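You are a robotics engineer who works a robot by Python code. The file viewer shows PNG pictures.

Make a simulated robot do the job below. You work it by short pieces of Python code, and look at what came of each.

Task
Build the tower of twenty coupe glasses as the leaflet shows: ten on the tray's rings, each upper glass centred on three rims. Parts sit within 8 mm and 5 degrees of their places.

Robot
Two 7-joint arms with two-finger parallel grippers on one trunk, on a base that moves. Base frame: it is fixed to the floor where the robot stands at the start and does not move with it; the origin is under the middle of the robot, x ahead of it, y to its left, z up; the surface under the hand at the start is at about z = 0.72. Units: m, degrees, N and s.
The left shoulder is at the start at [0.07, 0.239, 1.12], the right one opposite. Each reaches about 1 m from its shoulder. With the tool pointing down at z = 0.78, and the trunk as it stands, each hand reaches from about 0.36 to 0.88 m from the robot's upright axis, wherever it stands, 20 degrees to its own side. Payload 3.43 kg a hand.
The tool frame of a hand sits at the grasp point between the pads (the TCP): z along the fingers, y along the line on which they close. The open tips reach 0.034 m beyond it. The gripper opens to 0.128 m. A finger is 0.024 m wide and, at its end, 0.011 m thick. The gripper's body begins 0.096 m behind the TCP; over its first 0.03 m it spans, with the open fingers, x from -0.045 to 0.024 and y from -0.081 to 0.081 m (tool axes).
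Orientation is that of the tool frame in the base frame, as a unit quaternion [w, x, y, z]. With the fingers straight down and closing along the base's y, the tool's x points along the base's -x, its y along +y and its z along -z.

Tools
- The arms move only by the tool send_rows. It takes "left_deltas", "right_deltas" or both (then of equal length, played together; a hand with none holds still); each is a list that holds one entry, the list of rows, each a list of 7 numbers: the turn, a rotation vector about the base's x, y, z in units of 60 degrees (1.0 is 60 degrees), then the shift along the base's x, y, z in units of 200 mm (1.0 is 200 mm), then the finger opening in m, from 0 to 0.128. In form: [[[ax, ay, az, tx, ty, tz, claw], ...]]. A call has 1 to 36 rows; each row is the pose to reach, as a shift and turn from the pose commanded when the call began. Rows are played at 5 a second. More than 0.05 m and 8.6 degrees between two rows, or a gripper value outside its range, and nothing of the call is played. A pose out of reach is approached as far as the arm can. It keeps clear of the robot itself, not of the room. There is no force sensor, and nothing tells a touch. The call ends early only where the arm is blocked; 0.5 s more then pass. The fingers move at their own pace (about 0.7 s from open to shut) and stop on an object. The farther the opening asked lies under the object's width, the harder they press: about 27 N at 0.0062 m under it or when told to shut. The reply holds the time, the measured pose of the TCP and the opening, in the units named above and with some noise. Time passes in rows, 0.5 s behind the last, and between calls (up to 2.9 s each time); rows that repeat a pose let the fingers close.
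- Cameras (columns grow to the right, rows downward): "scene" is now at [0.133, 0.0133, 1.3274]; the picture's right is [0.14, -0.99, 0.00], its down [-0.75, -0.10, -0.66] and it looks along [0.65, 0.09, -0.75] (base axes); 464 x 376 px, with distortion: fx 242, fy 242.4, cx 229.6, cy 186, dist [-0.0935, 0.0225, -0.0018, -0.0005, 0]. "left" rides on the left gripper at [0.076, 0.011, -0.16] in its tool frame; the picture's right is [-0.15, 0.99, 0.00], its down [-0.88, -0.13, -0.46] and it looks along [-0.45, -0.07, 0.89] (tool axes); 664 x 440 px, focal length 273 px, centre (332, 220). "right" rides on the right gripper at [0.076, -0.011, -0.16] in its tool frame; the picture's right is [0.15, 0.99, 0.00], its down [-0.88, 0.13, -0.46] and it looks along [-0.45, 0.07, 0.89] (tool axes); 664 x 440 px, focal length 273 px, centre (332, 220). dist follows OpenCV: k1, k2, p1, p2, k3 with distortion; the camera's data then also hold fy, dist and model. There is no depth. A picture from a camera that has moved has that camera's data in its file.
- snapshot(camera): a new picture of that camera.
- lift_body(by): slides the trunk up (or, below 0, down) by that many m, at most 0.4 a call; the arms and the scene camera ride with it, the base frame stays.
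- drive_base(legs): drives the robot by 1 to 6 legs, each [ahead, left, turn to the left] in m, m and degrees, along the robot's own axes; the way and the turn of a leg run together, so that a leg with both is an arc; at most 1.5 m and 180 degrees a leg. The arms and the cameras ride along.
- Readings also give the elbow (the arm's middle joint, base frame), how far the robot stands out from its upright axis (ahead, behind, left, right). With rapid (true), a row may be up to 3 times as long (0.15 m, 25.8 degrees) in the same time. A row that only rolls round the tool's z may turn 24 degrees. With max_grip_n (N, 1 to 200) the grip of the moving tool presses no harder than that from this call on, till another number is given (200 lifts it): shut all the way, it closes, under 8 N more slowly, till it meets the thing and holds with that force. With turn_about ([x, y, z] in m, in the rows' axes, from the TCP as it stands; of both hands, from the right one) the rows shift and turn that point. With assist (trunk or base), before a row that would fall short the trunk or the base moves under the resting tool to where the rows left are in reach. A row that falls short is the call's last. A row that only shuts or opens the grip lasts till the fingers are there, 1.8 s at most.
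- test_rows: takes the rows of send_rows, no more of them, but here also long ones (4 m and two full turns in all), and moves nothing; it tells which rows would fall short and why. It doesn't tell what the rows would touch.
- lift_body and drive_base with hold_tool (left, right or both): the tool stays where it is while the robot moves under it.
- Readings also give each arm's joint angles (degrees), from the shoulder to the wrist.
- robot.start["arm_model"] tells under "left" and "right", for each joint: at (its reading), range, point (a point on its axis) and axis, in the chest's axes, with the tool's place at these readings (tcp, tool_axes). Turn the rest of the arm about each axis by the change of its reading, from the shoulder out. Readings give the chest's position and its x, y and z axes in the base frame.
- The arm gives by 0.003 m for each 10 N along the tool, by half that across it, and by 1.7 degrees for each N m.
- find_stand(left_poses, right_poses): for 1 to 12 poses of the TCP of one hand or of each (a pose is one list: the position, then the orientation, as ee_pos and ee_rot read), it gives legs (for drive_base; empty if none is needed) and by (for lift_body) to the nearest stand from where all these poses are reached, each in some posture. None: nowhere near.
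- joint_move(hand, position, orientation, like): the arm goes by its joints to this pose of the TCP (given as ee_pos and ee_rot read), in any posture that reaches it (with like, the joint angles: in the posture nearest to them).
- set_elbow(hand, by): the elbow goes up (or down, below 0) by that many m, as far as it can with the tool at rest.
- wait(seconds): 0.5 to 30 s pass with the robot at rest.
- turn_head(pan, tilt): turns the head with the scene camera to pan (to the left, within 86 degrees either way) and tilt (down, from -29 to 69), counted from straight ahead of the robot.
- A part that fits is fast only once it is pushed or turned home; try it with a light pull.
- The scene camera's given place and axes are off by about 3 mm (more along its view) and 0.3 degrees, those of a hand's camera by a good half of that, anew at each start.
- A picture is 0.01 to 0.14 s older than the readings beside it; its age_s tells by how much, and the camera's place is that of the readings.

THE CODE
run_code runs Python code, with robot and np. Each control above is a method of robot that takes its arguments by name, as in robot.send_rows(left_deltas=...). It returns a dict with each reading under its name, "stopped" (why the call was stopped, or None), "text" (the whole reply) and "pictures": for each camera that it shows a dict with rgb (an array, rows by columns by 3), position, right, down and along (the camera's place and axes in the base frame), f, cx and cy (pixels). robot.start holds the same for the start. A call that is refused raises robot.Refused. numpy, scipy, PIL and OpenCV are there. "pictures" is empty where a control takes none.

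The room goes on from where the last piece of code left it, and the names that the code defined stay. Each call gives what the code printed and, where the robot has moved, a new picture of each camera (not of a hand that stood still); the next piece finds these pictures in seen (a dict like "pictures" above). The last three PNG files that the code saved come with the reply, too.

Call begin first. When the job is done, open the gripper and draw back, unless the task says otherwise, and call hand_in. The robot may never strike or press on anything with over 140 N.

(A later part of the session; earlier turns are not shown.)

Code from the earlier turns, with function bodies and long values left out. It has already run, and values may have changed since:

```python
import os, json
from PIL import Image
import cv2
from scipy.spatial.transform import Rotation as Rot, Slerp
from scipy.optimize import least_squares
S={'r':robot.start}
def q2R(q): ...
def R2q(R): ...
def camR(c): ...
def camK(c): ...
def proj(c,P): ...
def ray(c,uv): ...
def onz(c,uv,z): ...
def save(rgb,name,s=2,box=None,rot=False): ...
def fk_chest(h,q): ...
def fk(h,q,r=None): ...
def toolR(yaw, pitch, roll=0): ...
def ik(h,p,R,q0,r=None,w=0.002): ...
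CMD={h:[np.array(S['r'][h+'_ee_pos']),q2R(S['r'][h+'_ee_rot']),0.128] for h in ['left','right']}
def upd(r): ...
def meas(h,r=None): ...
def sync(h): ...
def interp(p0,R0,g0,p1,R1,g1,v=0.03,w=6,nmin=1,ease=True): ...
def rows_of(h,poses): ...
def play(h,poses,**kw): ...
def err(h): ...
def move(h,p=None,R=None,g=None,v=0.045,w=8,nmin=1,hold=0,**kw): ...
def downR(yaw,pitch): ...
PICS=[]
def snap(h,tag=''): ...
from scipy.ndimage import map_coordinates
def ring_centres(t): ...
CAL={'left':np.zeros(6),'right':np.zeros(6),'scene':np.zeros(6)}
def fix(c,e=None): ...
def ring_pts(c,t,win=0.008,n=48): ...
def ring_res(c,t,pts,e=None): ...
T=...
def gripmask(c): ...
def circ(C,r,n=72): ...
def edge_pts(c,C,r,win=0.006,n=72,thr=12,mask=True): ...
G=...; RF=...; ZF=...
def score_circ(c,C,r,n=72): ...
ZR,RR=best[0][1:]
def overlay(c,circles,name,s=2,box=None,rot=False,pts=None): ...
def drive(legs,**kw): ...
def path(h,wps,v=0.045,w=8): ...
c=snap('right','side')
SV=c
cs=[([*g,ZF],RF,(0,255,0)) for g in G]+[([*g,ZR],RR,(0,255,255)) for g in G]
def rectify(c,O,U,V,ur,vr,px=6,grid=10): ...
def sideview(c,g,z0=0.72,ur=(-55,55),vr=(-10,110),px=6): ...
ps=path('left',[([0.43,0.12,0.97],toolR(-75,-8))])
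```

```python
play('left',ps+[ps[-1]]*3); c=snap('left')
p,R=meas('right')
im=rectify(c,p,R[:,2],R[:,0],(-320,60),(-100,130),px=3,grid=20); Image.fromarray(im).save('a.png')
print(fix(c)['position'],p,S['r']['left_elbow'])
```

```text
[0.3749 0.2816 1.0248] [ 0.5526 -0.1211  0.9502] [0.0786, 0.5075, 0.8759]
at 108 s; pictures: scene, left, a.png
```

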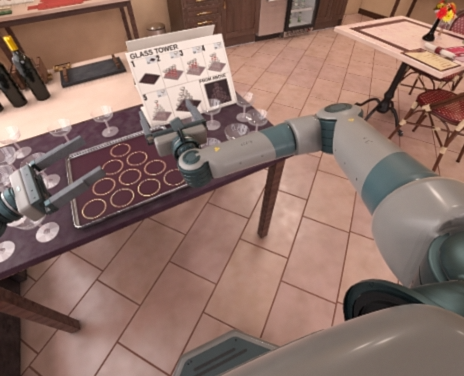

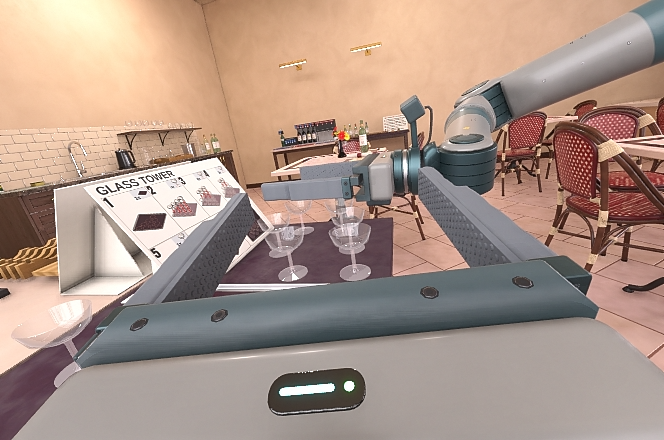

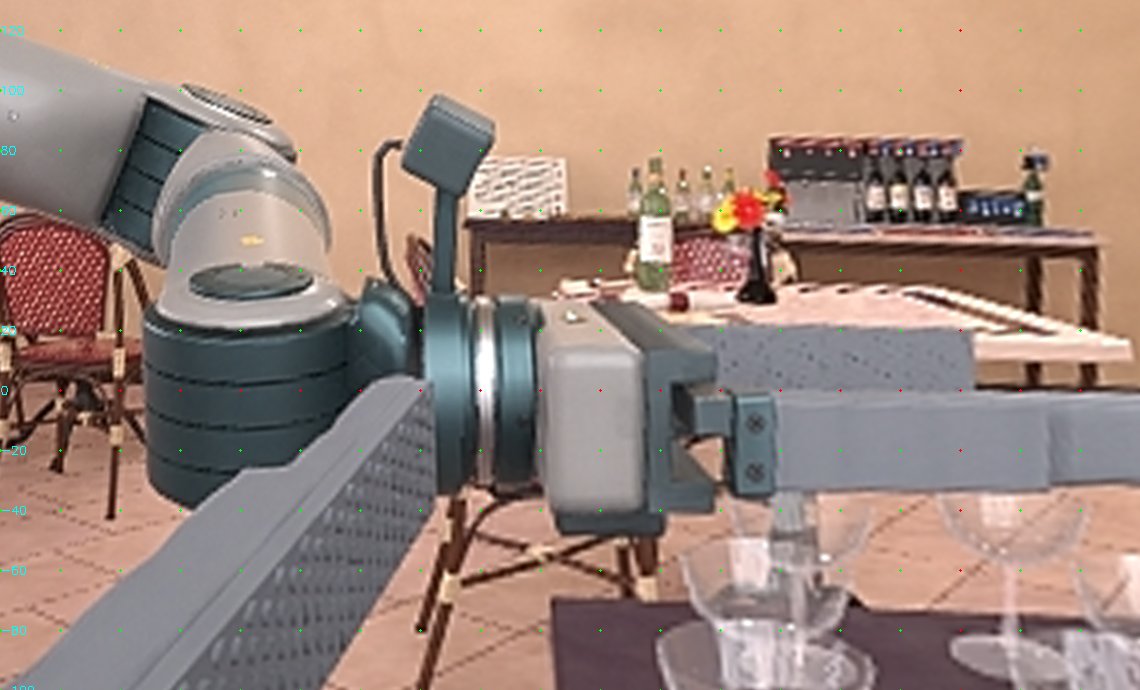

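```python
print(S['r']['text']); print(PICS[-2]['rd']['chest position'])
upd(robot.wait(seconds=1)); print(S['r']['text']); print(err('left'),err('right'))
print(seen['right']['position'] if 'right' in seen else seen.keys())
print(open('pics/'+sorted(f for f in os.listdir('pics') if f.endswith('right.json'))[-1]).read())
```

```text
clock: 108.0
left_ee_pos: [0.4309, 0.1201, 0.9706]
left_ee_rot: [0.459, 0.521, -0.399, 0.599]
left_gripper_width: 0.1281
left_joint angles: [33.0, 41.3, -34.2, 100.8, -42.6, 40.8, -77.0]
left_elbow: [0.0786, 0.5075, 0.8759]
right_ee_pos: [0.5526, -0.1211, 0.9502]
right_ee_rot: [0.0, 0.704, -0.001, 0.71]
right_gripper_width: 0.128
right_joint angles: [71.4, 32.7, -96.1, 110.9, -22.9, -80.9, -80.5]
right_elbow: [0.23, -0.4406, 1.0139]
left joints allow a turn about the tool's z of: [110.0, -330.0]
trunk travel left (down, up): [-0.619, 0.321]
robot x, y, heading: [-0.1984, -0.0019, 0.1]
stands out: [0.785, 0.299, 0.597, 0.513]
chest position: [-0.1936, 0.0011, 1.1393]
chest axes: [[1.0, 0.0, -0.004], [0.0, 1.0, -0.0005], [0.004, 0.0005, 1.0]]
head pan, tilt: [-25.0, 49.9]
[-0.1945, -0.0009, 1.1391]
clock: 109.0
left_ee_pos: [0.431, 0.1202, 0.9706]
left_ee_rot: [0.459, 0.521, -0.399, 0.599]
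left_gripper_width: 0.1281
left_joint angles: [33.0, 41.3, -34.3, 100.8, -42.6, 40.8, -76.9]
left_elbow: [0.0778, 0.5085, 0.8713]
right_ee_pos: [0.5526, -0.1211, 0.9502]
right_ee_rot: [0.0, 0.704, 0.0, 0.71]
right_gripper_width: 0.128
right_joint angles: [71.4, 32.7, -96.1, 110.9, -22.9, -80.9, -80.5]
right_elbow: [0.23, -0.4406, 1.0139]
trunk travel left (down, up): [-0.619, 0.321]
robot x, y, heading: [-0.1984, -0.0019, 0.1]
stands out: [0.785, 0.299, 0.597, 0.513]
chest position: [-0.1936, 0.0011, 1.1393]
chest axes: [[1.0, 0.0, -0.004], [0.0, 1.0, -0.0005], [0.004, 0.0005, 1.0]]
head pan, tilt: [-25.0, 49.9]
(array([1. , 0.2, 0.6]), array([0.0155, 0.0205, 0.0895])) (array([  2.6,  -1.1, -29.8]), array([-0.    , -0.4862,  0.    ]))
[ 0.3914 -0.1099  1.0244]
{"position": [0.3914, -0.1099, 1.0244], "right": [0.0002, -0.9893, 0.1456], "down": [-0.4473, -0.1304, -0.8848], "along": [0.8944, -0.065, -0.4425], "f": 272.6, "cx": 332.0, "cy": 220.0, "age_s": 0.099}
at 109 s; pictures: scene
```

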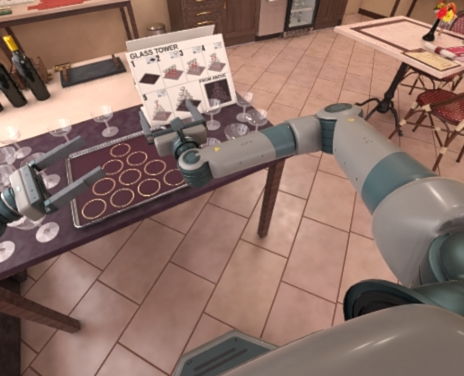

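```python
LOG=[]
KNOWN=('clock','left_','right_','trunk travel','robot x','stands out','chest','head pan','left joints allow','right joints allow')
def extra(r): return [l for l in r['text'].split('\n') if not l.startswith(KNOWN)]
def play(h,poses,tol=8,**kw):
    for i in range(0,len(poses),36):
        ch=poses[i:i+36]
        r=upd(robot.send_rows(**{h+'_deltas':[rows_of(h,ch)]},**kw)); LOG.append(r)
        CMD[h]=[np.array(ch[-1][0]),ch[-1][1],ch[-1][2]]
        e=err(h)
        if extra(r): print('MSG',extra(r))
        if r['stopped'] or np.linalg.norm(e[0])>tol or np.linalg.norm(e[1])>2:
            print('STOPPED/OFF',r['stopped'],e,r['text']); sync(h); raise RuntimeError('stopped')
    return r
sync('right')
move('left',[0.50,0.33,1.0],toolR(4,15)); print(S['r']['text'],err('left'))
move('right',[0.55,-0.12,1.0],toolR(4,20)); print(S['r']['right_joint angles'],S['r']['right_elbow'],err('right'))
```

```text
clock: 113.4
left_ee_pos: [0.4985, 0.3307, 0.9993]
left_ee_rot: [-0.018, 0.793, 0.026, 0.609]
left_gripper_width: 0.1281
left_joint angles: [83.4, 62.3, -95.8, 126.6, 3.3, -67.7, -87.6]
left_elbow: [0.0982, 0.6051, 1.1101]
right_ee_pos: [0.5526, -0.1209, 0.9502]
right_ee_rot: [-0.001, 0.703, 0.0, 0.711]
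right_gripper_width: 0.128
right_joint angles: [71.3, 32.6, -96.1, 110.8, -23.0, -80.9, -80.5]
right_elbow: [0.23, -0.4406, 1.0139]
left joints allow a turn about the tool's z of: [110.0, -360.0]
trunk travel left (down, up): [-0.619, 0.321]
robot x, y, heading: [-0.1984, -0.0019, 0.1]
stands out: [0.785, 0.299, 0.676, 0.512]
chest position: [-0.1942, 0.0007, 1.1413]
chest axes: [[1.0, 0.0, -0.004], [0.0, 1.0, -0.0008], [0.004, 0.0008, 1.0]]
head pan, tilt: [-25.0, 49.9] (array([-1.5,  0.7, -0.7]), array([-0.1755, -0.0525, -0.3814]))
[83.5, 35.7, -91.1, 115.9, 13.0, -76.5, -92.5] [0.2343, -0.4646, 1.1] (array([0.4, 1. , 0.3]), array([ 0.0354,  0.0454, -0.0569]))
at 115 s; pictures: scene, right, left
```

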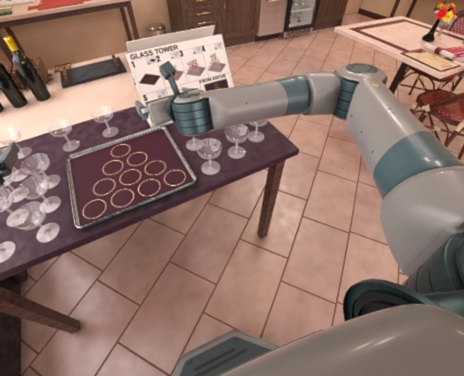

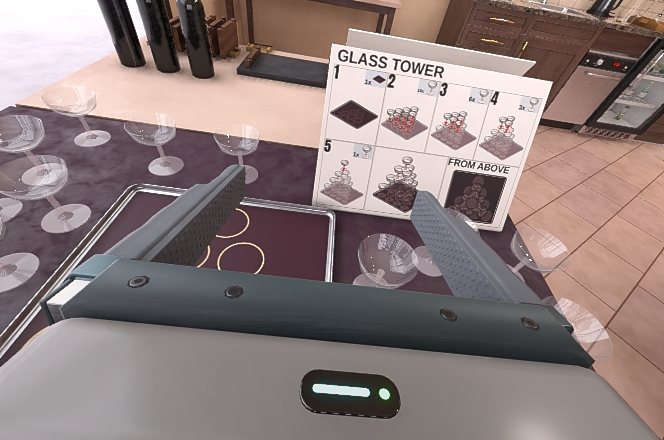

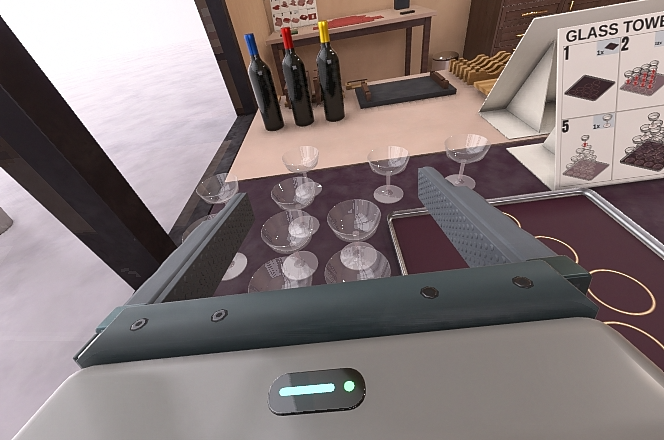

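```python
GL={k:np.array([*G[k],0.72]) for k in range(20)}   # foot centres of standing glasses
PROF=np.array([(0,0),(0.0345,0),(0.0345,0.003),(0.010,0.006),(0.0045,0.014),(0.0045,0.054),(0.007,0.060),(0.020,0.064),(0.037,0.076),(0.0445,0.101),(0,0.101)])
def gdist(P,C):
    q=np.c_[np.linalg.norm(P[:,:2]-C[:2],axis=1),P[:,2]-C[2]]; d=np.full(len(P),9.)
    for a,b in zip(PROF[:-1],PROF[1:]):
        t=np.clip((q-a)@(b-a)/((b-a)@(b-a)),0,1); d=np.minimum(d,np.linalg.norm(q-a-t[:,None]*(b-a),axis=1))
    rad=np.interp(q[:,1],PROF[1:-1,1],PROF[1:-1,0],left=-1,right=-1)
    return np.where(q[:,0]<rad,-d,d)
def boxpts(x,y,z,st=0.008):
    ax=[np.linspace(a,b,max(2,int(np.ceil((b-a)/st))+1)) for a,b in (x,y,z)]
    P=np.stack(np.meshgrid(*ax,indexing='ij'),-1); m=np.ones(P.shape[:3],bool); m[1:-1,1:-1,1:-1]=False; return P[m]
BODY=np.vstack([boxpts((-0.045,0.024),(-0.083,0.083),(-0.14,-0.096),0.012),boxpts((-0.034,0.034),(-0.034,0.034),(-0.20,-0.14),0.017),boxpts((0.03,0.10),(-0.03,0.03),(-0.19,-0.152),0.02)])
def hand_pts(g):
    f=np.vstack([boxpts((-0.012,0.012),(g/2,g/2+0.011),(0.005,0.034),0.006),boxpts((-0.013,0.013),(g/2,g/2+0.017),(-0.096,0.005))])
    return f,np.vstack([f*[1,-1,1]])
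HELD={'left':None,'right':None}   # (id, foot centre in tool frame, axis in tool frame)
GS=np.vstack([circ([0,0,z],r,36) for r,z in [(0.0345,0),(0.02,0.064),(0.037,0.076),(0.041,0.088),(0.0445,0.101)]])
def clearance(h,poses,skip=(),elbow=None):
    res={}
    def put(key,d,k):
        if key not in res or d<res[key][0]: res[key]=(round(float(d),4),k)
    for p,R,g in poses:
        F=np.vstack(hand_pts(g))@R.T+p; B=BODY@R.T+p; Wr=(p-0.236*R[:,2])[None]
        FA=Wr+np.linspace(0,1,12)[:,None]*(np.array(elbow)-Wr) if elbow is not None else Wr
        put('table',min(F[:,2].min(),B[:,2].min())-0.72,-1)
        if HELD[h]: H=GS+(p+R@HELD[h][1])
        for k,C in GL.items():
            if np.linalg.norm(C-p)>0.65: continue
            put('body',gdist(B,C).min(),k); put('arm',gdist(FA,C).min()-0.05,k)
            if k in skip: continue
            put('finger',gdist(F,C).min(),k)
            if HELD[h]: put('glass',gdist(H,C).min(),k)
    return res
def dense(h,ps,st=0.008):
    out=[]; a=CMD[h]
    for b in ps: out+=interp(*a,*b,v=st,w=3,ease=False); a=b
    return out
def go(h,wps,v=0.04,w=7,hold=2,skip=(),minc=0.006,quiet=False,tol=8,**kw):
    ps=path(h,wps,v,w)
    cl=clearance(h,dense(h,ps),skip)
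    if not quiet: print('clear',cl)
    if min(d for d,_ in cl.values())<minc: raise RuntimeError('clearance '+str(cl))
    ps+=[ps[-1]]*hold
    for i in range(0,len(ps),36):
        t=robot.test_rows(**{h+'_deltas':[rows_of(h,ps[i:i+36])]})['text']
        if 'every row is in reach' not in t: raise RuntimeError(t)
        play(h,ps[i:i+36],tol=tol,**kw)
    return S['r']
for p,yaw,pitch in [([0.50,0.03,0.86],4,20),([0.46,0.04,0.78],4,10),([0.55,0.04,0.78],4,20),([0.55,0.02,0.80],25,35),([0.62,0.05,0.77],4,20)]:
    go('right',[(p,toolR(yaw,pitch))],hold=5); snap('right','ring'); print(err('right'),S['r']['right_joint angles'],S['r']['right_elbow'])
```

```text
clear {'table': (0.1171, -1), 'body': (0.1291, 15), 'arm': (0.2435, 15), 'finger': (0.1052, 15)}
(array([-1.6, -1.2,  1.9]), array([ 0.041 , -0.1141, -0.056 ])) [69.8, 15.4, -97.4, 106.9, -2.8, -87.9, -84.1] [0.267, -0.3248, 0.9899]
clear {'table': (0.0324, -1), 'body': (0.1598, 15), 'arm': (0.2658, 15), 'finger': (0.13, 15)}
(array([-1.5, -0.2,  3.1]), array([-0.0739,  0.0633, -0.1702])) [61.2, 12.2, -106.5, 101.5, -22.7, -91.2, -75.3] [0.2427, -0.298, 0.9253]
clear {'table': (0.0338, -1), 'body': (0.1357, 15), 'arm': (0.2197, 15), 'finger': (0.1344, 15)}
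(array([-1.3, -1.5, -0.5]), array([ 0.0034, -0.1154,  0.1974])) [66.5, 11.6, -101.4, 90.0, -7.1, -75.5, -78.8] [0.2605, -0.2976, 0.9656]
clear {'table': (0.0378, -1), 'body': (0.0797, 15), 'arm': (0.1557, 15), 'finger': (0.0917, 15)}
(array([-1.4, -0.5,  0.8]), array([-0.0862, -0.3011,  0.0487])) [78.0, 21.6, -104.6, 95.9, 17.2, -50.1, -96.1] [0.2703, -0.3702, 1.0467]
clear {'table': (0.0271, -1), 'body': (0.0828, 15), 'arm': (0.1562, 15), 'finger': (0.0939, 15)}
(array([-0.5, -1. ,  2.1]), array([-0.011 ,  0.2974,  0.1977])) [66.8, 7.0, -99.0, 73.7, -5.5, -63.4, -80.2] [0.2663, -0.2588, 0.9668]
at 126 s; pictures: scene, right
```

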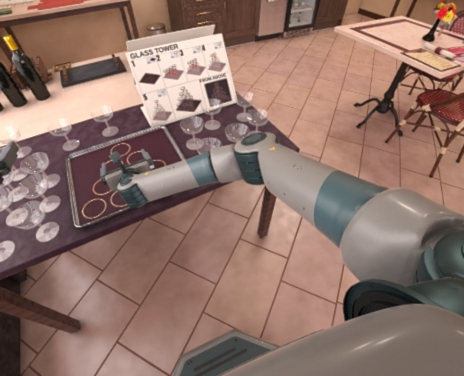

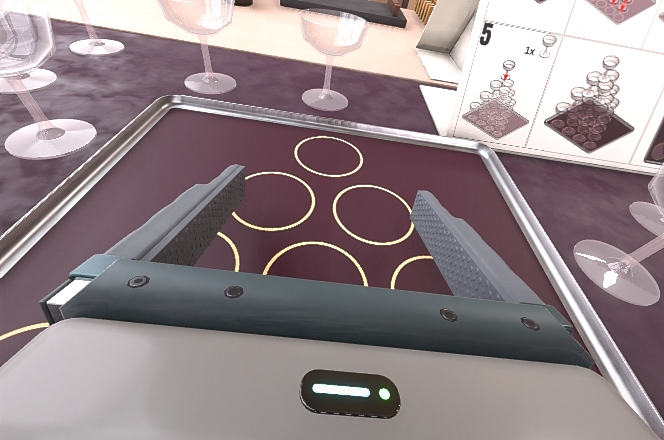

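```python
h='right'; p0=CMD[h][0].copy()
for d in [(0,0,0),(0,0,-0.5),(0,0,-1),(0,0,-1.5),(0,0,-2),(0,0,-3),(0,0,-4),(0,1,-4),(0,2,-4),(1,2,-4),(2,2,-4),(2,1,-4),(2,0,-4),(2,0,-3),(2,0,-2)]:
    move(h,p0+np.array(d)/1000,hold=2); print(d,(meas(h)[0]-p0)*1000,err(h)[0])
go('right',[([0.55,0.0,0.95],toolR(4,20)),([0.52,-0.25,0.98],toolR(4,20))])
upd(robot.turn_head(pan=8,tilt=42))
for p,yaw,pitch in [([0.50,0.10,0.98],4,20),([0.50,0.07,0.86],4,20),([0.46,0.06,0.78],4,10),([0.55,0.06,0.78],4,20),([0.55,0.07,0.80],-20,35),([0.62,0.05,0.77],4,20)]:
    go('left',[(p,toolR(yaw,pitch))],hold=5); snap('left','ring'); print(err('left'),S['r']['left_joint angles'],S['r']['left_elbow'])
```

```text
(0, 0, 0) [-0.5 -1.   2.1] [-0.5 -1.   2.1]
(0, 0, -0.5) [-0.5  0.2  0.6] [-0.5  0.2  1.1]
(0, 0, -1) [0.  0.2 0.3] [0.  0.2 1.3]
(0, 0, -1.5) [-0.8 -0.1 -1.2] [-0.8 -0.1  0.3]
(0, 0, -2) [ 0.1 -0.2 -2.2] [ 0.1 -0.2 -0.2]
(0, 0, -3) [ 0.  -0.1 -2.3] [ 0.  -0.1  0.7]
(0, 0, -4) [ 0.7 -0.5 -2.8] [ 0.7 -0.5  1.2]
(0, 1, -4) [ 0.   0.7 -3.5] [ 0.  -0.3  0.5]
(0, 2, -4) [ 0.7  1.8 -4. ] [ 0.7 -0.2  0. ]
(1, 2, -4) [ 1.3  2.2 -3.5] [0.3 0.2 0.5]
(2, 2, -4) [ 1.4  2.1 -3.8] [-0.6  0.1  0.2]
(2, 1, -4) [ 2.2  0.5 -2.5] [ 0.2 -0.5  1.5]
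(2, 0, -4) [ 1.2 -1.8 -3.4] [-0.8 -1.8  0.6]
(2, 0, -3) [ 0.7 -0.3 -2.6] [-1.3 -0.3  0.4]
(2, 0, -2) [ 0.4  0.2 -2. ] [-1.6  0.2  0. ]
clear {'table': (0.029, -1), 'body': (0.1193, 15), 'arm': (0.1898, 15), 'finger': (0.121, 15)}
clear {'table': (0.2371, -1), 'body': (0.1623, 2), 'arm': (0.2392, 2), 'finger': (0.1481, 2)}
(array([-1.6, -0.5, -0.8]), array([ 0.1067, -0.1118, -0.1498])) [82.7, 29.6, -94.2, 121.9, 10.5, -95.2, -84.8] [0.2555, 0.4251, 1.086]
clear {'table': (0.1171, -1), 'body': (0.1632, 2), 'arm': (0.2688, 2), 'finger': (0.1382, 2)}
(array([0.7, 0.6, 0.2]), array([ 0.1067, -0.1118, -0.1498])) [72.6, 24.1, -101.1, 112.5, -1.6, -92.0, -78.6] [0.2567, 0.385, 1.0115]
clear {'table': (0.0324, -1), 'body': (0.1641, 2), 'arm': (0.2683, 2), 'finger': (0.1378, 2)}
(array([-2.3,  1.7,  1.7]), array([0.1892, 0.0725, 0.0506])) [63.2, 20.5, -110.0, 107.4, -21.7, -97.3, -70.4] [0.2349, 0.3606, 0.9422]
clear {'table': (0.0338, -1), 'body': (0.1503, 2), 'arm': (0.2306, 2), 'finger': (0.1471, 5)}
(array([ 0. , -0.1,  1.1]), array([-0.0247, -0.1164,  0.0379])) [68.6, 19.8, -104.2, 96.2, -5.5, -81.0, -73.9] [0.2558, 0.3555, 0.982]
clear {'table': (0.0376, -1), 'body': (0.0962, 2), 'arm': (0.1619, 2), 'finger': (0.1143, 2)}
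(array([-1.1, -1. ,  0.1]), array([-0.093 , -0.0399, -0.0469])) [80.3, 30.4, -108.3, 101.2, 15.0, -49.6, -91.2] [0.249, 0.4311, 1.0634]
clear {'table': (0.0271, -1), 'body': (0.0987, 2), 'arm': (0.1631, 2), 'finger': (0.1161, 2)}
(array([-0.2, -0.7,  0.3]), array([-0.0584,  0.0421, -0.1226])) [68.4, 15.3, -101.9, 80.6, -4.5, -69.5, -75.1] [0.2594, 0.3198, 0.9768]
at 156 s; pictures: scene, right, left
```

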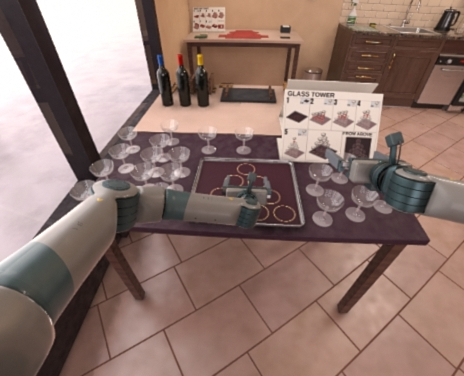

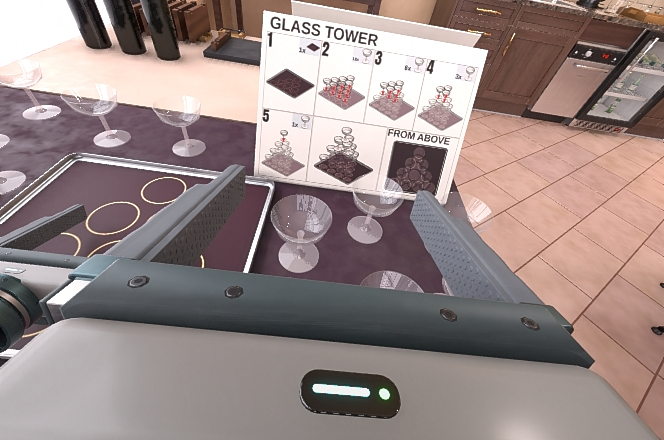

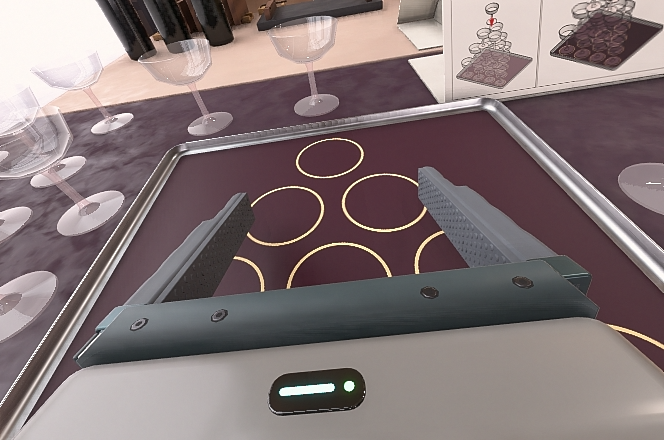

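```python
def ring_pts(c,t,win=0.006,n=64):
    cc=fix(c); im=c['rgb'].astype(float); Y=im[...,1]*1.0-0.6*im[...,2]; M=gripmask(c) if c['h']!='scene' else np.ones(Y.shape)
    out=[]
    for k,C in enumerate(ring_centres(t)):
        for a in np.arange(n)*2*np.pi/n:
            rr=t[5]+np.linspace(-win,win,41)
            P=C+np.c_[rr*np.cos(a),rr*np.sin(a),0*rr]
            if ((P-cc['position'])@cc['along']).min()<0.05: continue
            uv=proj(cc,P)
            if uv.min()<1 or uv[:,0].max()>im.shape[1]-2 or uv[:,1].max()>im.shape[0]-2: continue
            if not M[uv[:,1].astype(int),uv[:,0].astype(int)].all(): continue
            v=map_coordinates(Y,[uv[:,1],uv[:,0]],order=1)
            base=np.percentile(v,25); m=v.max()
            if m-base<35 or base>45: continue
            w=np.clip(v-base-0.3*(m-base),0,None)
            if w[0]>0 or w[-1]>0: continue
            out.append([k,*((uv*w[:,None]).sum(0)/w.sum())])
    return np.array(out).reshape(-1,3)
def circ_px_res(cc,uv,C,r):
    # pixel distance of points uv from the horizontal circles (C,r)
    C=np.broadcast_to(C,(len(uv),3)); d=ray(cc,uv); p=cc['position']; P=p+d*((C[:,2]-p[2])/d[:,2])[:,None]
    n=P-C; n/=np.linalg.norm(n,axis=1)[:,None]; Q=C+n*np.reshape(r,(-1,1)); t=np.c_[-n[:,1],n[:,0],0*n[:,0]]
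    a=proj(cc,Q); b=proj(cc,Q+t*1e-4)-a; b/=np.linalg.norm(b,axis=1)[:,None]
    return (uv-a)[:,0]*b[:,1]-(uv-a)[:,1]*b[:,0]
def shift(cc,e):
    d=dict(cc); d['position']=cc['position']+e[:3]
    if len(e)>3: d['right'],d['down'],d['along']=camR(cc)@Rot.from_rotvec(e[3:]).as_matrix().T
    return d
h='left'; go(h,[([0.55,0.055,0.78],toolR(4,20))],hold=4); p0=CMD[h][0].copy(); ST=[]
for d in [(0,0,0),(0,0,0),(0,0,-0.5),(0,0,-1),(0,0,-1.5),(0,0,-2),(0,0,-3),(0,1,-3),(0,2,-3),(1,2,-3),(2,2,-3),(2,1,-3),(2,0,-3),(2,0,-2)]:
    move(h,p0+np.array(d)/1000,hold=2); c=snap(h,'step'); D=ring_pts(c,T); cc=fix(c)
    s=least_squares(lambda e:circ_px_res(shift(cc,e),D[:,1:],ring_centres(T)[D[:,0].astype(int)],T[5]),np.zeros(3),x_scale=0.001,loss='soft_l1',f_scale=0.3)
    print(d,'read-cmd',err(h)[0],'vis-cmd',(err(h)[0]+s.x*1000).round(2),err(h)[1].round(2),len(D),np.std(s.fun).round(2))
```

```text
clear {'table': (0.028, -1), 'body': (0.1382, 15), 'arm': (0.1938, 15), 'finger': (0.1423, 15)}
(0, 0, 0) read-cmd [-3.   1.7 -1.4] vis-cmd [-4.28  2.74 -3.73] [-0.12  0.04 -0.03] 280 0.26
(0, 0, 0) read-cmd [-2.9  1.6 -1.3] vis-cmd [-4.16  2.68 -3.67] [-0.12  0.04 -0.03] 283 0.26
(0, 0, -0.5) read-cmd [-2.   0.7 -1.4] vis-cmd [-4.08  1.97 -3.42] [-0.12  0.04 -0.03] 259 0.19
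(0, 0, -1) read-cmd [-1.6  1.3 -0.5] vis-cmd [-1.92  1.95 -2.93] [-0.06  0.04 -0.12] 334 0.25
(0, 0, -1.5) read-cmd [-1.6  1.3 -0. ] vis-cmd [-1.88  1.97 -2.38] [-0.12  0.04 -0.03] 336 0.24
(0, 0, -2) read-cmd [-1.6  1.3  0.5] vis-cmd [-1.9   1.88 -1.89] [-0.12  0.04 -0.03] 337 0.24
(0, 0, -3) read-cmd [-1.1  0.7 -0.4] vis-cmd [-2.04  2.47 -2.56] [-0.06  0.04 -0.12] 303 0.26
(0, 1, -3) read-cmd [-0.5 -0.3  0.3] vis-cmd [-0.96  1.63 -1.19] [-0.06  0.04 -0.12] 341 0.38
(0, 2, -3) read-cmd [-1.1  0.6  0.3] vis-cmd [-2.24  2.04 -1.54] [-0.12  0.04 -0.03] 326 0.33
(1, 2, -3) read-cmd [-1.7 -0.5 -0.4] vis-cmd [-2.54  0.73 -1.65] [-0.06  0.04 -0.12] 345 0.25
(2, 2, -3) read-cmd [-1.  -1.2 -0.1] vis-cmd [-2.13  0.37 -2.27] [-0.06  0.04 -0.12] 287 0.22
(2, 1, -3) read-cmd [-2.5  1.   0.1] vis-cmd [-2.4   3.46 -1.8 ] [-0.06  0.04 -0.12] 328 0.3
(2, 0, -3) read-cmd [-1.2  0.8 -1.2] vis-cmd [-2.55  1.96 -2.55] [-0.12  0.04 -0.03] 340 0.34
(2, 0, -2) read-cmd [-0.4  0.3 -1.3] vis-cmd [-1.41  0.82 -3.11] [-0.06  0.04 -0.12] 334 0.35
at 168 s; pictures: scene, left
```

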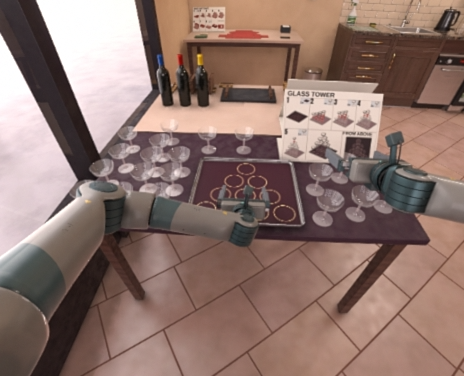

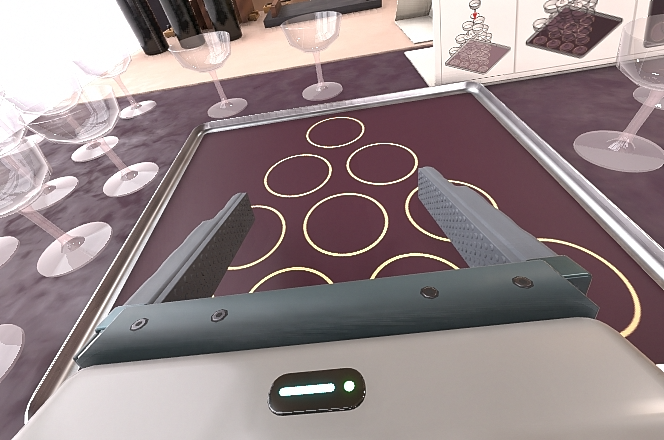

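```python
from scipy.sparse import lil_matrix
BP=[c for c in PICS if c['tag'] in('ring','rg','lg','side')]+[c for c in PICS if c['tag']=='step'][::5]
NB=len(BP); EV=np.zeros((NB,6))
def edge_pts2(cc,C,r,win=0.004,n=60,thr=10):
    g=cv2.GaussianBlur(cc['rgb'].astype(np.float32).mean(2),(0,0),0.6); M=gripmask(cc); out=[]
    if (np.array(C)-cc['position'])@cc['along']<0.06: return np.zeros((0,2))
    a0=proj(cc,circ(C,r,n)); a1=proj(cc,circ(C,r,n)+1e-4*np.c_[-np.sin(np.arange(n)*2*np.pi/n),np.cos(np.arange(n)*2*np.pi/n),np.zeros(n)])
    t=a1-a0; t/=np.linalg.norm(t,axis=1)[:,None]; nr=np.c_[t[:,1],-t[:,0]]; nr*=np.sign(((a0-a0.mean(0))*nr).sum(1))[:,None]
    w=max(2.0,win*cc['f']/np.linalg.norm(np.array(C)-cc['position'])); ss=np.arange(-w,w+.01,0.125)
    for u,nn in zip(a0,nr):
        uv=u+ss[:,None]*nn
        if uv.min()<1 or uv[:,0].max()>662 or uv[:,1].max()>438: continue
        if not M[uv[:,1].astype(int),uv[:,0].astype(int)].all(): continue
        v=map_coordinates(g,[uv[:,1],uv[:,0]],order=3,prefilter=False); dv=-np.gradient(v)/0.125; i=dv.argmax()
        if dv[i]<thr or i<2 or i>len(ss)-3: continue
        out.append(uv[i])
    return np.array(out).reshape(-1,2)
ZF=0.722
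for it in range(2):
    OB=[]
    for i,c in enumerate(BP):
        cc=shift(fix(c),EV[i]); D=ring_pts(c,T)[::2]; U=[];K=[]
        for k in range(20):
            if np.linalg.norm(np.r_[G[k],ZF]-cc['position'])>0.55: continue
            e=edge_pts2(cc,[*G[k],ZF],RF,n=36)
            if len(e)>22: U.append(e); K+=[k]*len(e)
        OB.append((D,np.vstack(U) if U else np.zeros((0,2)),np.array(K,int)))
    def fv(x,i):
        c=BP[i]; t=x[:6]; cal=x[6:12] if c['h']=='right' else x[12:18]; g=x[20:60].reshape(20,2); e=x[60+6*i:66+6*i]
        cc=shift(fix(c,cal),e); D,U,K=OB[i]; o=[]
        if len(D): o.append(circ_px_res(cc,D[:,1:],ring_centres(t)[D[:,0].astype(int)],t[5])/0.4)
        if len(K): o.append(circ_px_res(cc,U,np.c_[g[K],np.full(len(K),x[18])],x[19])/0.7)
        o=np.concatenate(o); o=np.sign(o)*np.sqrt(np.log1p(o*o))
        return np.r_[o,e[:3]/0.0005,e[3:]/0.0015]
    x0=np.r_[T,CAL['right'],CAL['left'],ZF,RF,G.ravel(),EV.ravel()]
    ns=[len(fv(x0,i)) for i in range(NB)]; J=lil_matrix((sum(ns)+52,len(x0)),dtype=int); o=0
    for i,n in enumerate(ns): J[o:o+n,:60]=1; J[o:o+n,60+6*i:66+6*i]=1; o+=n
    J[o:,:60]=1
    def f(x): return np.concatenate([fv(x,i) for i in range(NB)]+[x[6:18]/np.tile([.002]*3+[.004]*3,2),(x[20:60]-G.ravel())/0.01])
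    x=x0.copy()
    from scipy.optimize._numdiff import approx_derivative,group_columns
    grp=group_columns(J.tocsr())
    for k in range(8):
        r0=f(x); Jm=approx_derivative(f,x,method='2-point',abs_step=1e-7,f0=r0,sparsity=(J.tocsr(),grp)); H=(Jm.T@Jm).toarray(); x-=np.linalg.solve(H,Jm.T@r0)*0.8
    T=x[:6];CAL['right']=x[6:12];CAL['left']=x[12:18];ZF,RF=x[18:20];G=x[20:60].reshape(20,2);EV=x[60:].reshape(-1,6)
    print((f(x)**2).sum(),len(r0),T,ZF,RF)
    for h in ['right','left']: print(CAL[h][:3]*1000,np.degrees(CAL[h][3:]))
for c,e in zip(BP,EV): print(c['h'],c['tag'],(e[:3]*1000).round(1),np.degrees(e[3:]).round(2))
```

```text
1234.9574747091485 10381 [0.5915 0.0521 0.7254 0.0674 0.092  0.0363] 0.7208601103325671 0.03435373931950885
[0.2571 0.6377 0.2351] [ 0.1376 -0.1199 -0.174 ]
[ 0.0401  0.5626 -1.6816] [-0.2028  0.0425  0.0753]
1493.346243537219 11405 [0.5914 0.0521 0.7254 0.0673 0.092  0.0363] 0.7208795185402099 0.03435192952177952
[0.3318 0.6933 0.202 ] [ 0.1281 -0.1068 -0.1804]
[ 0.1102  0.6142 -1.7326] [-0.2092  0.0569  0.0704]
right rg [-1.   0.2  0.3] [-0.03  0.05 -0.03]
right ring [0.1 0.3 0.2] [ 0.   -0.04  0.04]
right ring [-0.7  0.1  0.4] [0.06 0.08 0.11]
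right ring [-0.5 -0.5 -0.2] [ 0.02  0.03 -0.04]
right ring [ 0.4  0.2 -0.5] [ 0.02 -0.08 -0.06]
right ring [-0.3  0.1  0.6] [ 0.02  0.03 -0.03]
right ring [-0.4  0.2  0.1] [0.06 0.06 0.08]
left lg [ 0.3 -0.5  1. ] [-0.03  0.02  0.05]
left lg [ 0.5 -0.  -0.1] [ 0.09  0.   -0.01]
left lg [-0.3 -0.   0.2] [ 0.02  0.07 -0.06]
left lg [-0.2  0.5  0.3] [0.15 0.01 0.01]
left ring [-0.3 -0.3  0.2] [-0.03  0.04  0.01]
left ring [ 0.6 -0.3  0.6] [-0.03 -0.06 -0.03]
left ring [-0.1 -0.2  0.7] [-0.05  0.05 -0.01]
left ring [-0.1 -0.  -0. ] [-0.03  0.03 -0.04]
left ring [-0.7 -0.3 -0.2] [ 0.01  0.12 -0.07]
left ring [ 0.5  0.  -0.9] [-0.03  0.04  0.03]
right side [ 0.6 -0.3 -0.5] [-0.03  0.07 -0.01]
right ring [ 0.5  0.4 -0.1] [ 0.03 -0.01  0.07]
right ring [-0.6 -0.2 -0.4] [-0.   -0.06  0.04]
right ring [-0.2  0.4  0.1] [ 0.05 -0.02 -0.04]
right ring [-0.2  0.4 -0.5] [ 0.04 -0.04 -0.01]
right ring [ 0.2  0.3 -0.5] [0.02 0.09 0.03]
left ring [ 0.2 -0.4 -0.3] [-0.09  0.05 -0.03]
left ring [ 0.5 -0.6  0.4] [0.05 0.01 0.05]
left ring [-1.   0.3 -0.6] [-0.04  0.    0.07]
left ring [ 0.8 -0.6 -0.3] [-0.03 -0.03  0.08]
left ring [0.8 0.6 0.2] [-0.07  0.1   0.02]
left ring [0.4 0.6 0. ] [0.06 0.01 0.02]
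left step [-0.3 -0.2 -0.2] [ 0.04  0.05 -0.03]
left step [ 0.7 -0.2 -0.3] [-0.08  0.03 -0.05]
left step [-0.   0.1  0.1] [0.04 0.08 0.02]
at 168 s; pictures: none, as the robot has not moved
```

```python
GL={k:np.array([*G[k],0.72]) for k in range(20)}
RC=ring_centres(T); YAW=np.degrees(T[3]); print(RC,YAW)
PIT=20; HG=0.035; GOPEN=0.036
go('left',[([0.50,0.10,0.95],toolR(4,20))])
go('right',[([0.42,-0.36,1.06],toolR(10,30))])
drive([[0.24,0,0]])
def settle(h,p,R=None,tol=0.7,n=4,axes=(1,1,1),**kw):
    p=np.array(p,float)
    for i in range(n):
        e=(p-meas(h)[0])*axes
        if abs(e).max()*1000<=tol: break
        q=CMD[h][0]+e*(0.9 if i==0 else 0.7); off=q-p
        q=np.where(np.array(axes)>0,p+np.clip(off,-0.004,0.004),CMD[h][0])
        move(h,q,R,hold=2,**kw)
    return (meas(h)[0]-p)*1000
def fit_foot(c,C,zf=None,wins=(0.005,0.003,0.002)):
    cc=fix(c); C=np.array(C,float); z=C[2]+0.0009; x=C[:2].copy()
    for w in wins:
        U=edge_pts2(cc,[*x,z],RF,win=w,n=90)
        if len(U)<15: return None,len(U),9
        s=least_squares(lambda x:circ_px_res(cc,U,np.r_[x,z],RF),x,loss='cauchy',f_scale=0.4,x_scale=0.001); x=s.x
    return np.r_[x,C[2]],int((abs(s.fun)<0.8).sum()),float(np.median(abs(s.fun)))
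def gcircs(C,col=(0,255,0)): return [(np.array(C)+[0,0,0.0009],RF,col),(np.array(C)+[0,0,0.1],0.044,(0,255,255))]
def pregrasp(h,k,yaw,back=0.06,zc=0.90):
    R=toolR(yaw,PIT); d=np.array([np.cos(np.radians(yaw)),np.sin(np.radians(yaw)),0])
    p=GL[k]+[0,0,HG]-d*back; p0=CMD[h][0]; wps=[]
    hv=p-d*0.03; hv[2]=zc
    go(h,[(hv,R,GOPEN)],quiet=True,minc=0.015)
    low=[(p-d*0.03+[0,0,0.015],R,GOPEN),(p,R,GOPEN)]
    el=np.array(S['r'][h+'_elbow'])-[0,0,0.08]
    cl=clearance(h,dense(h,path(h,low+[(p+d*back,R,GOPEN)])),skip=(k,),elbow=el); print('pick clearance',cl,'elbow',S['r'][h+'_elbow'])
    if min(v for v,_ in cl.values())<0.008: raise RuntimeError('tight')
    go(h,low,v=0.03,hold=3,quiet=True,minc=0.004)
    c=snap(h,'pre'); C,n,m=fit_foot(c,GL[k]); print('foot',C,(C-GL[k])*1000,n,round(m,2),'elbow',S['r'][h+'_elbow'],S['r'][h+'_joint angles'])
    return c,C,n,m
c,C,n,m=pregrasp('left',13,4)
overlay(c,gcircs(C),'a.png',3,box=(180,0,500,300))
```

```text
[[ 0.7504  0.0628  0.7254]
 [ 0.6678  0.1033  0.7254]
 [ 0.674   0.0116  0.7254]
 [ 0.5852  0.1439  0.7254]
 [ 0.5914  0.0521  0.7254]
 [ 0.5976 -0.0396  0.7254]
 [ 0.5027  0.1844  0.7254]
 [ 0.5089  0.0926  0.7254]
 [ 0.5151  0.0009  0.7254]
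 [ 0.5212 -0.0909  0.7254]] 3.8547059411959963
clear {'table': (0.0399, -1), 'body': (0.1479, 2), 'arm': (0.2323, 15), 'finger': (0.1339, 5)}
clear {'table': (0.2392, -1), 'body': (0.1649, 15), 'arm': (0.2529, 15), 'finger': (0.1382, 16)}
base [0.0471, 0.0028, 0.5] None
pick clearance {'table': (0.0121, -1), 'body': (0.039, 13), 'arm': (0.0427, 5), 'finger': (0.0943, 12)} elbow [0.5043, 0.3897, 1.0445]
foot [0.8961 0.085  0.72  ] [-0.7773 -1.8822  0.    ] 47 0.5 elbow [0.489, 0.3539, 0.9673] [66.8, 19.3, -102.3, 85.7, -7.0, -70.7, -74.4]
at 179 s; pictures: scene, right, left, a.png
```

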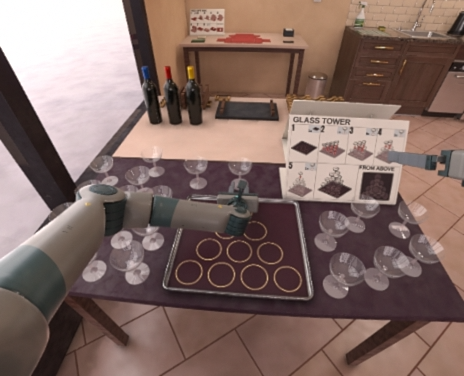

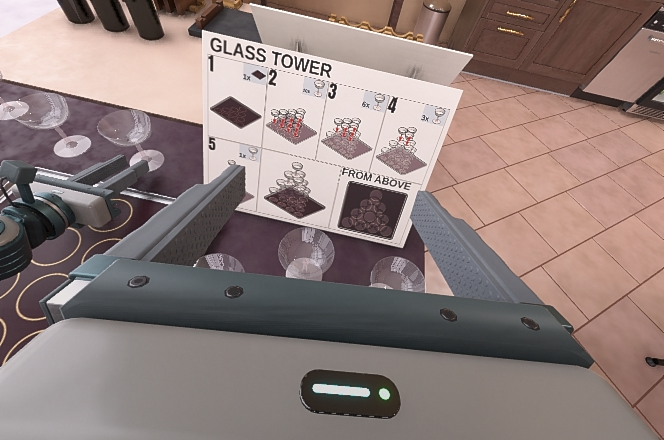

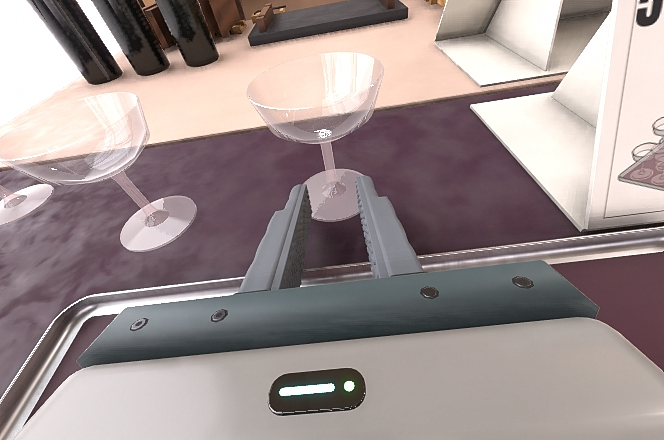

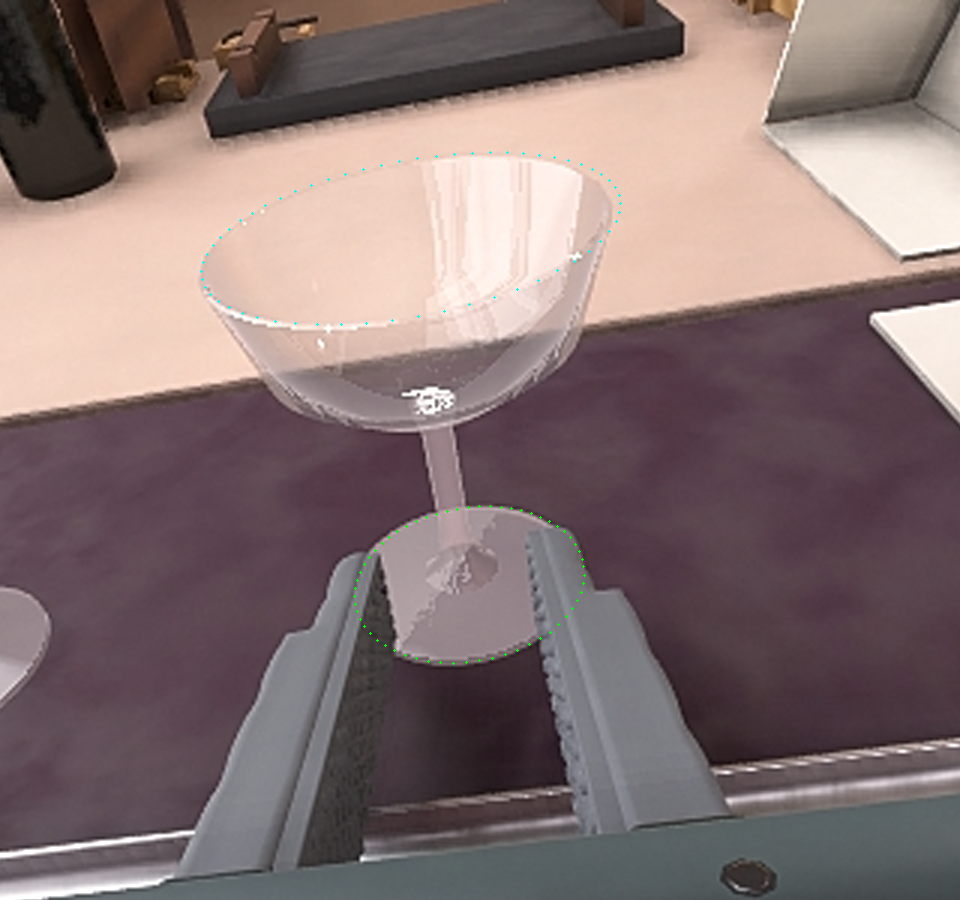

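```python
CAMT={}
for h in ['left','right']:
    L=[]
    for c in PICS:
        if c['h']==h and c['tag'] in('ring','step','lg'):
            p,R=meas(h,c['rd']); L.append(np.r_[R.T@(np.array(c['position'])-p),Rot.from_matrix(R.T@camR(c).T).as_rotvec()])
    L=np.array(L); CAMT[h]=np.median(L,0); print(h,CAMT[h],L.std(0))
def tool_of(c):
    Rc=Rot.from_rotvec(CAMT[c['h']][3:]).as_matrix(); R=camR(c).T@Rc.T; return np.array(c['position'])-R@CAMT[c['h']][:3],R
def toolcam(h):
    Rc=Rot.from_rotvec(CAMT[h][3:]).as_matrix().T
    return fix({'h':h,'position':CAMT[h][:3],'right':Rc[0],'down':Rc[1],'along':Rc[2],'f':272.6,'cx':332.,'cy':220.})
def gripmask(c):
    h=c['h']; g=c['rd'][h+'_gripper_width']; m=np.ones((440,664),np.uint8); tc=toolcam(h)
    if h=='right': poly=[(0,440),(0,330),(35,290),(90,252),(460,288),(560,305),(585,320),(664,400),(664,440)]
    else: poly=[(0,440),(0,420),(65,360),(90,315),(120,300),(550,253),(595,270),(605,315),(664,345),(664,440)]
    cv2.fillPoly(m,[np.array(poly)],0)
    for s in (1,-1):
        for B in (boxpts((-0.0125,0.0125),(g/2-0.002,g/2+0.011),(0.0,0.035),1),boxpts((-0.0135,0.0135),(g/2-0.002,g/2+0.0165),(-0.096,0.004),1)):
            cv2.fillConvexPoly(m,cv2.convexHull(np.round(proj(tc,B*[1,s,1])).astype(np.int32)),0)
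    return m
c=PICS[-1]; C,n,m=fit_foot(c,GL[13]); print(C,(C-GL[13])*1000,n,m)
d=dict(c); d['rgb']=(c['rgb']*(0.7+0.3*gripmask(c)[...,None])).astype(np.uint8)
overlay(d,gcircs(C),'a.png',3,box=(180,0,500,300))
U=np.array([np.cos(T[3]),np.sin(T[3]),0]); V=np.array([-U[1],U[0],0]); O=np.array([T[0],T[1],0.72])
top=[c for c in PICS if c['tag']=='ring'][0]
Image.fromarray(rectify(top,O+[0,0,0.013],-V,U,(-230,230),(-170,250),px=2,grid=10)).save('b.png')
Image.fromarray(rectify(SV,O-U*0.14,-V,[0,0,1],(100,220),(-20,40),px=8,grid=5)).save('c.png')
```

```text
left [ 0.0757  0.0109 -0.1594 -0.3493 -0.4049  1.6826] [0.001  0.0009 0.0008 0.0018 0.0012 0.0011]
right [ 0.0756 -0.0116 -0.1594 -0.3887 -0.3371  1.3957] [0.0005 0.001  0.0005 0.0014 0.0021 0.0011]
[0.8963 0.0864 0.72  ] [-0.5632 -0.4947  0.    ] 30 0.34121350492325525
at 179 s; pictures: a.png, b.png, c.png
```

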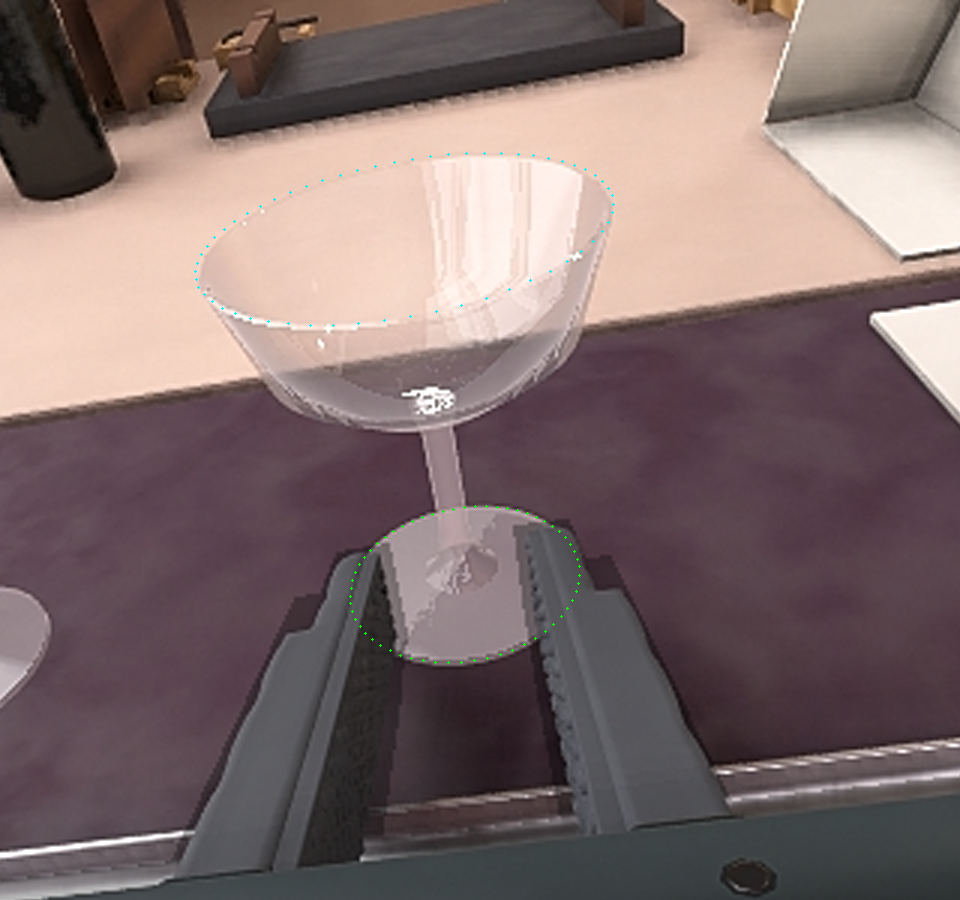

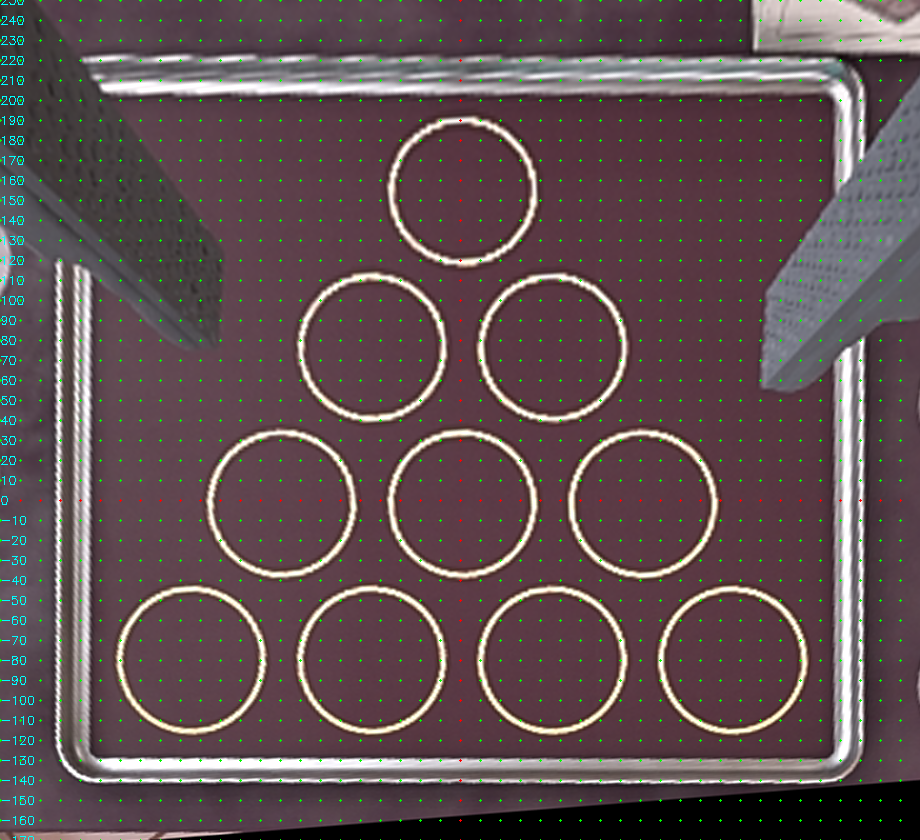

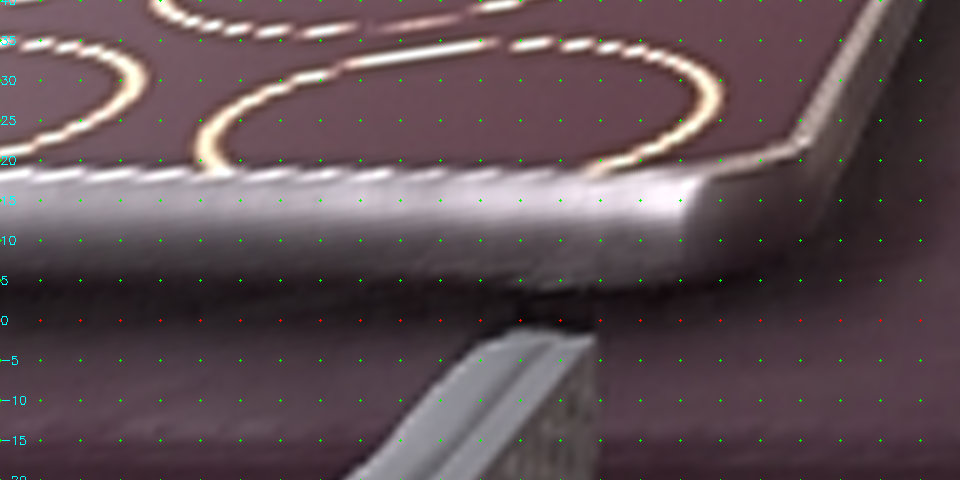

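```python
_cl0=clearance
def clearance(h,poses,skip=(),elbow=None):
    res=_cl0(h,poses,skip,elbow); m=9
    for p,R,g in poses:
        if p[2]>0.82: continue
        P=np.vstack([*hand_pts(g),BODY])@R.T+p
        if HELD[h]: P=np.vstack([P,GS+(p+R@HELD[h][1])])
        u=(P-O)@U-0.04; v=(P-O)@V
        a=np.c_[abs(u)-0.175,abs(v)-0.195]; dxy=abs(np.linalg.norm(np.clip(a,0,None),axis=1)+np.minimum(a.max(1),0))
        m=min(m,np.hypot(np.clip(dxy-0.007,0,None),np.clip(P[:,2]-0.739,0,None)).min())
    res['tray']=(round(float(m),4),-1); return res
def grasp(h,k,C,yaw):
    R=toolR(yaw,PIT); p=C+[0,0,HG]; GL[k]=C
    go(h,[(p,R,0.026)],v=0.015,hold=3,skip=(k,),minc=0.003,quiet=True)
    e=settle(h,p,tol=0.8); print('at stem',e)
    return e
def close(h,k):
    p,R,g=CMD[h]
    play(h,[(p,R,0.016),(p,R,0.0)]+[(p,R,0.0)]*5,max_grip_n=15)
    print('width',S['r'][h+'_gripper_width'],'err',err(h))
    return snap(h,'closed')
grasp('left',13,C,4)
c0=snap('left','open'); c=close('left',13)
Image.fromarray(np.hstack([overlay(x,gcircs(C),None,3,box=(215,0,450,300)) for x in (c0,c)])).save('a.png')
print(tool_of(c)[0],meas('left')[0])
```

```text
at stem [ 0.1597 -0.0087  0.1   ]
width 0.0074 err (array([-0.5847,  0.0174,  0.08  ]), array([ 0.2005, -0.1086, -0.0841]))
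[0.8978 0.0861 0.7566] [0.896  0.0865 0.7555]
at 184 s; pictures: scene, left, a.png
```

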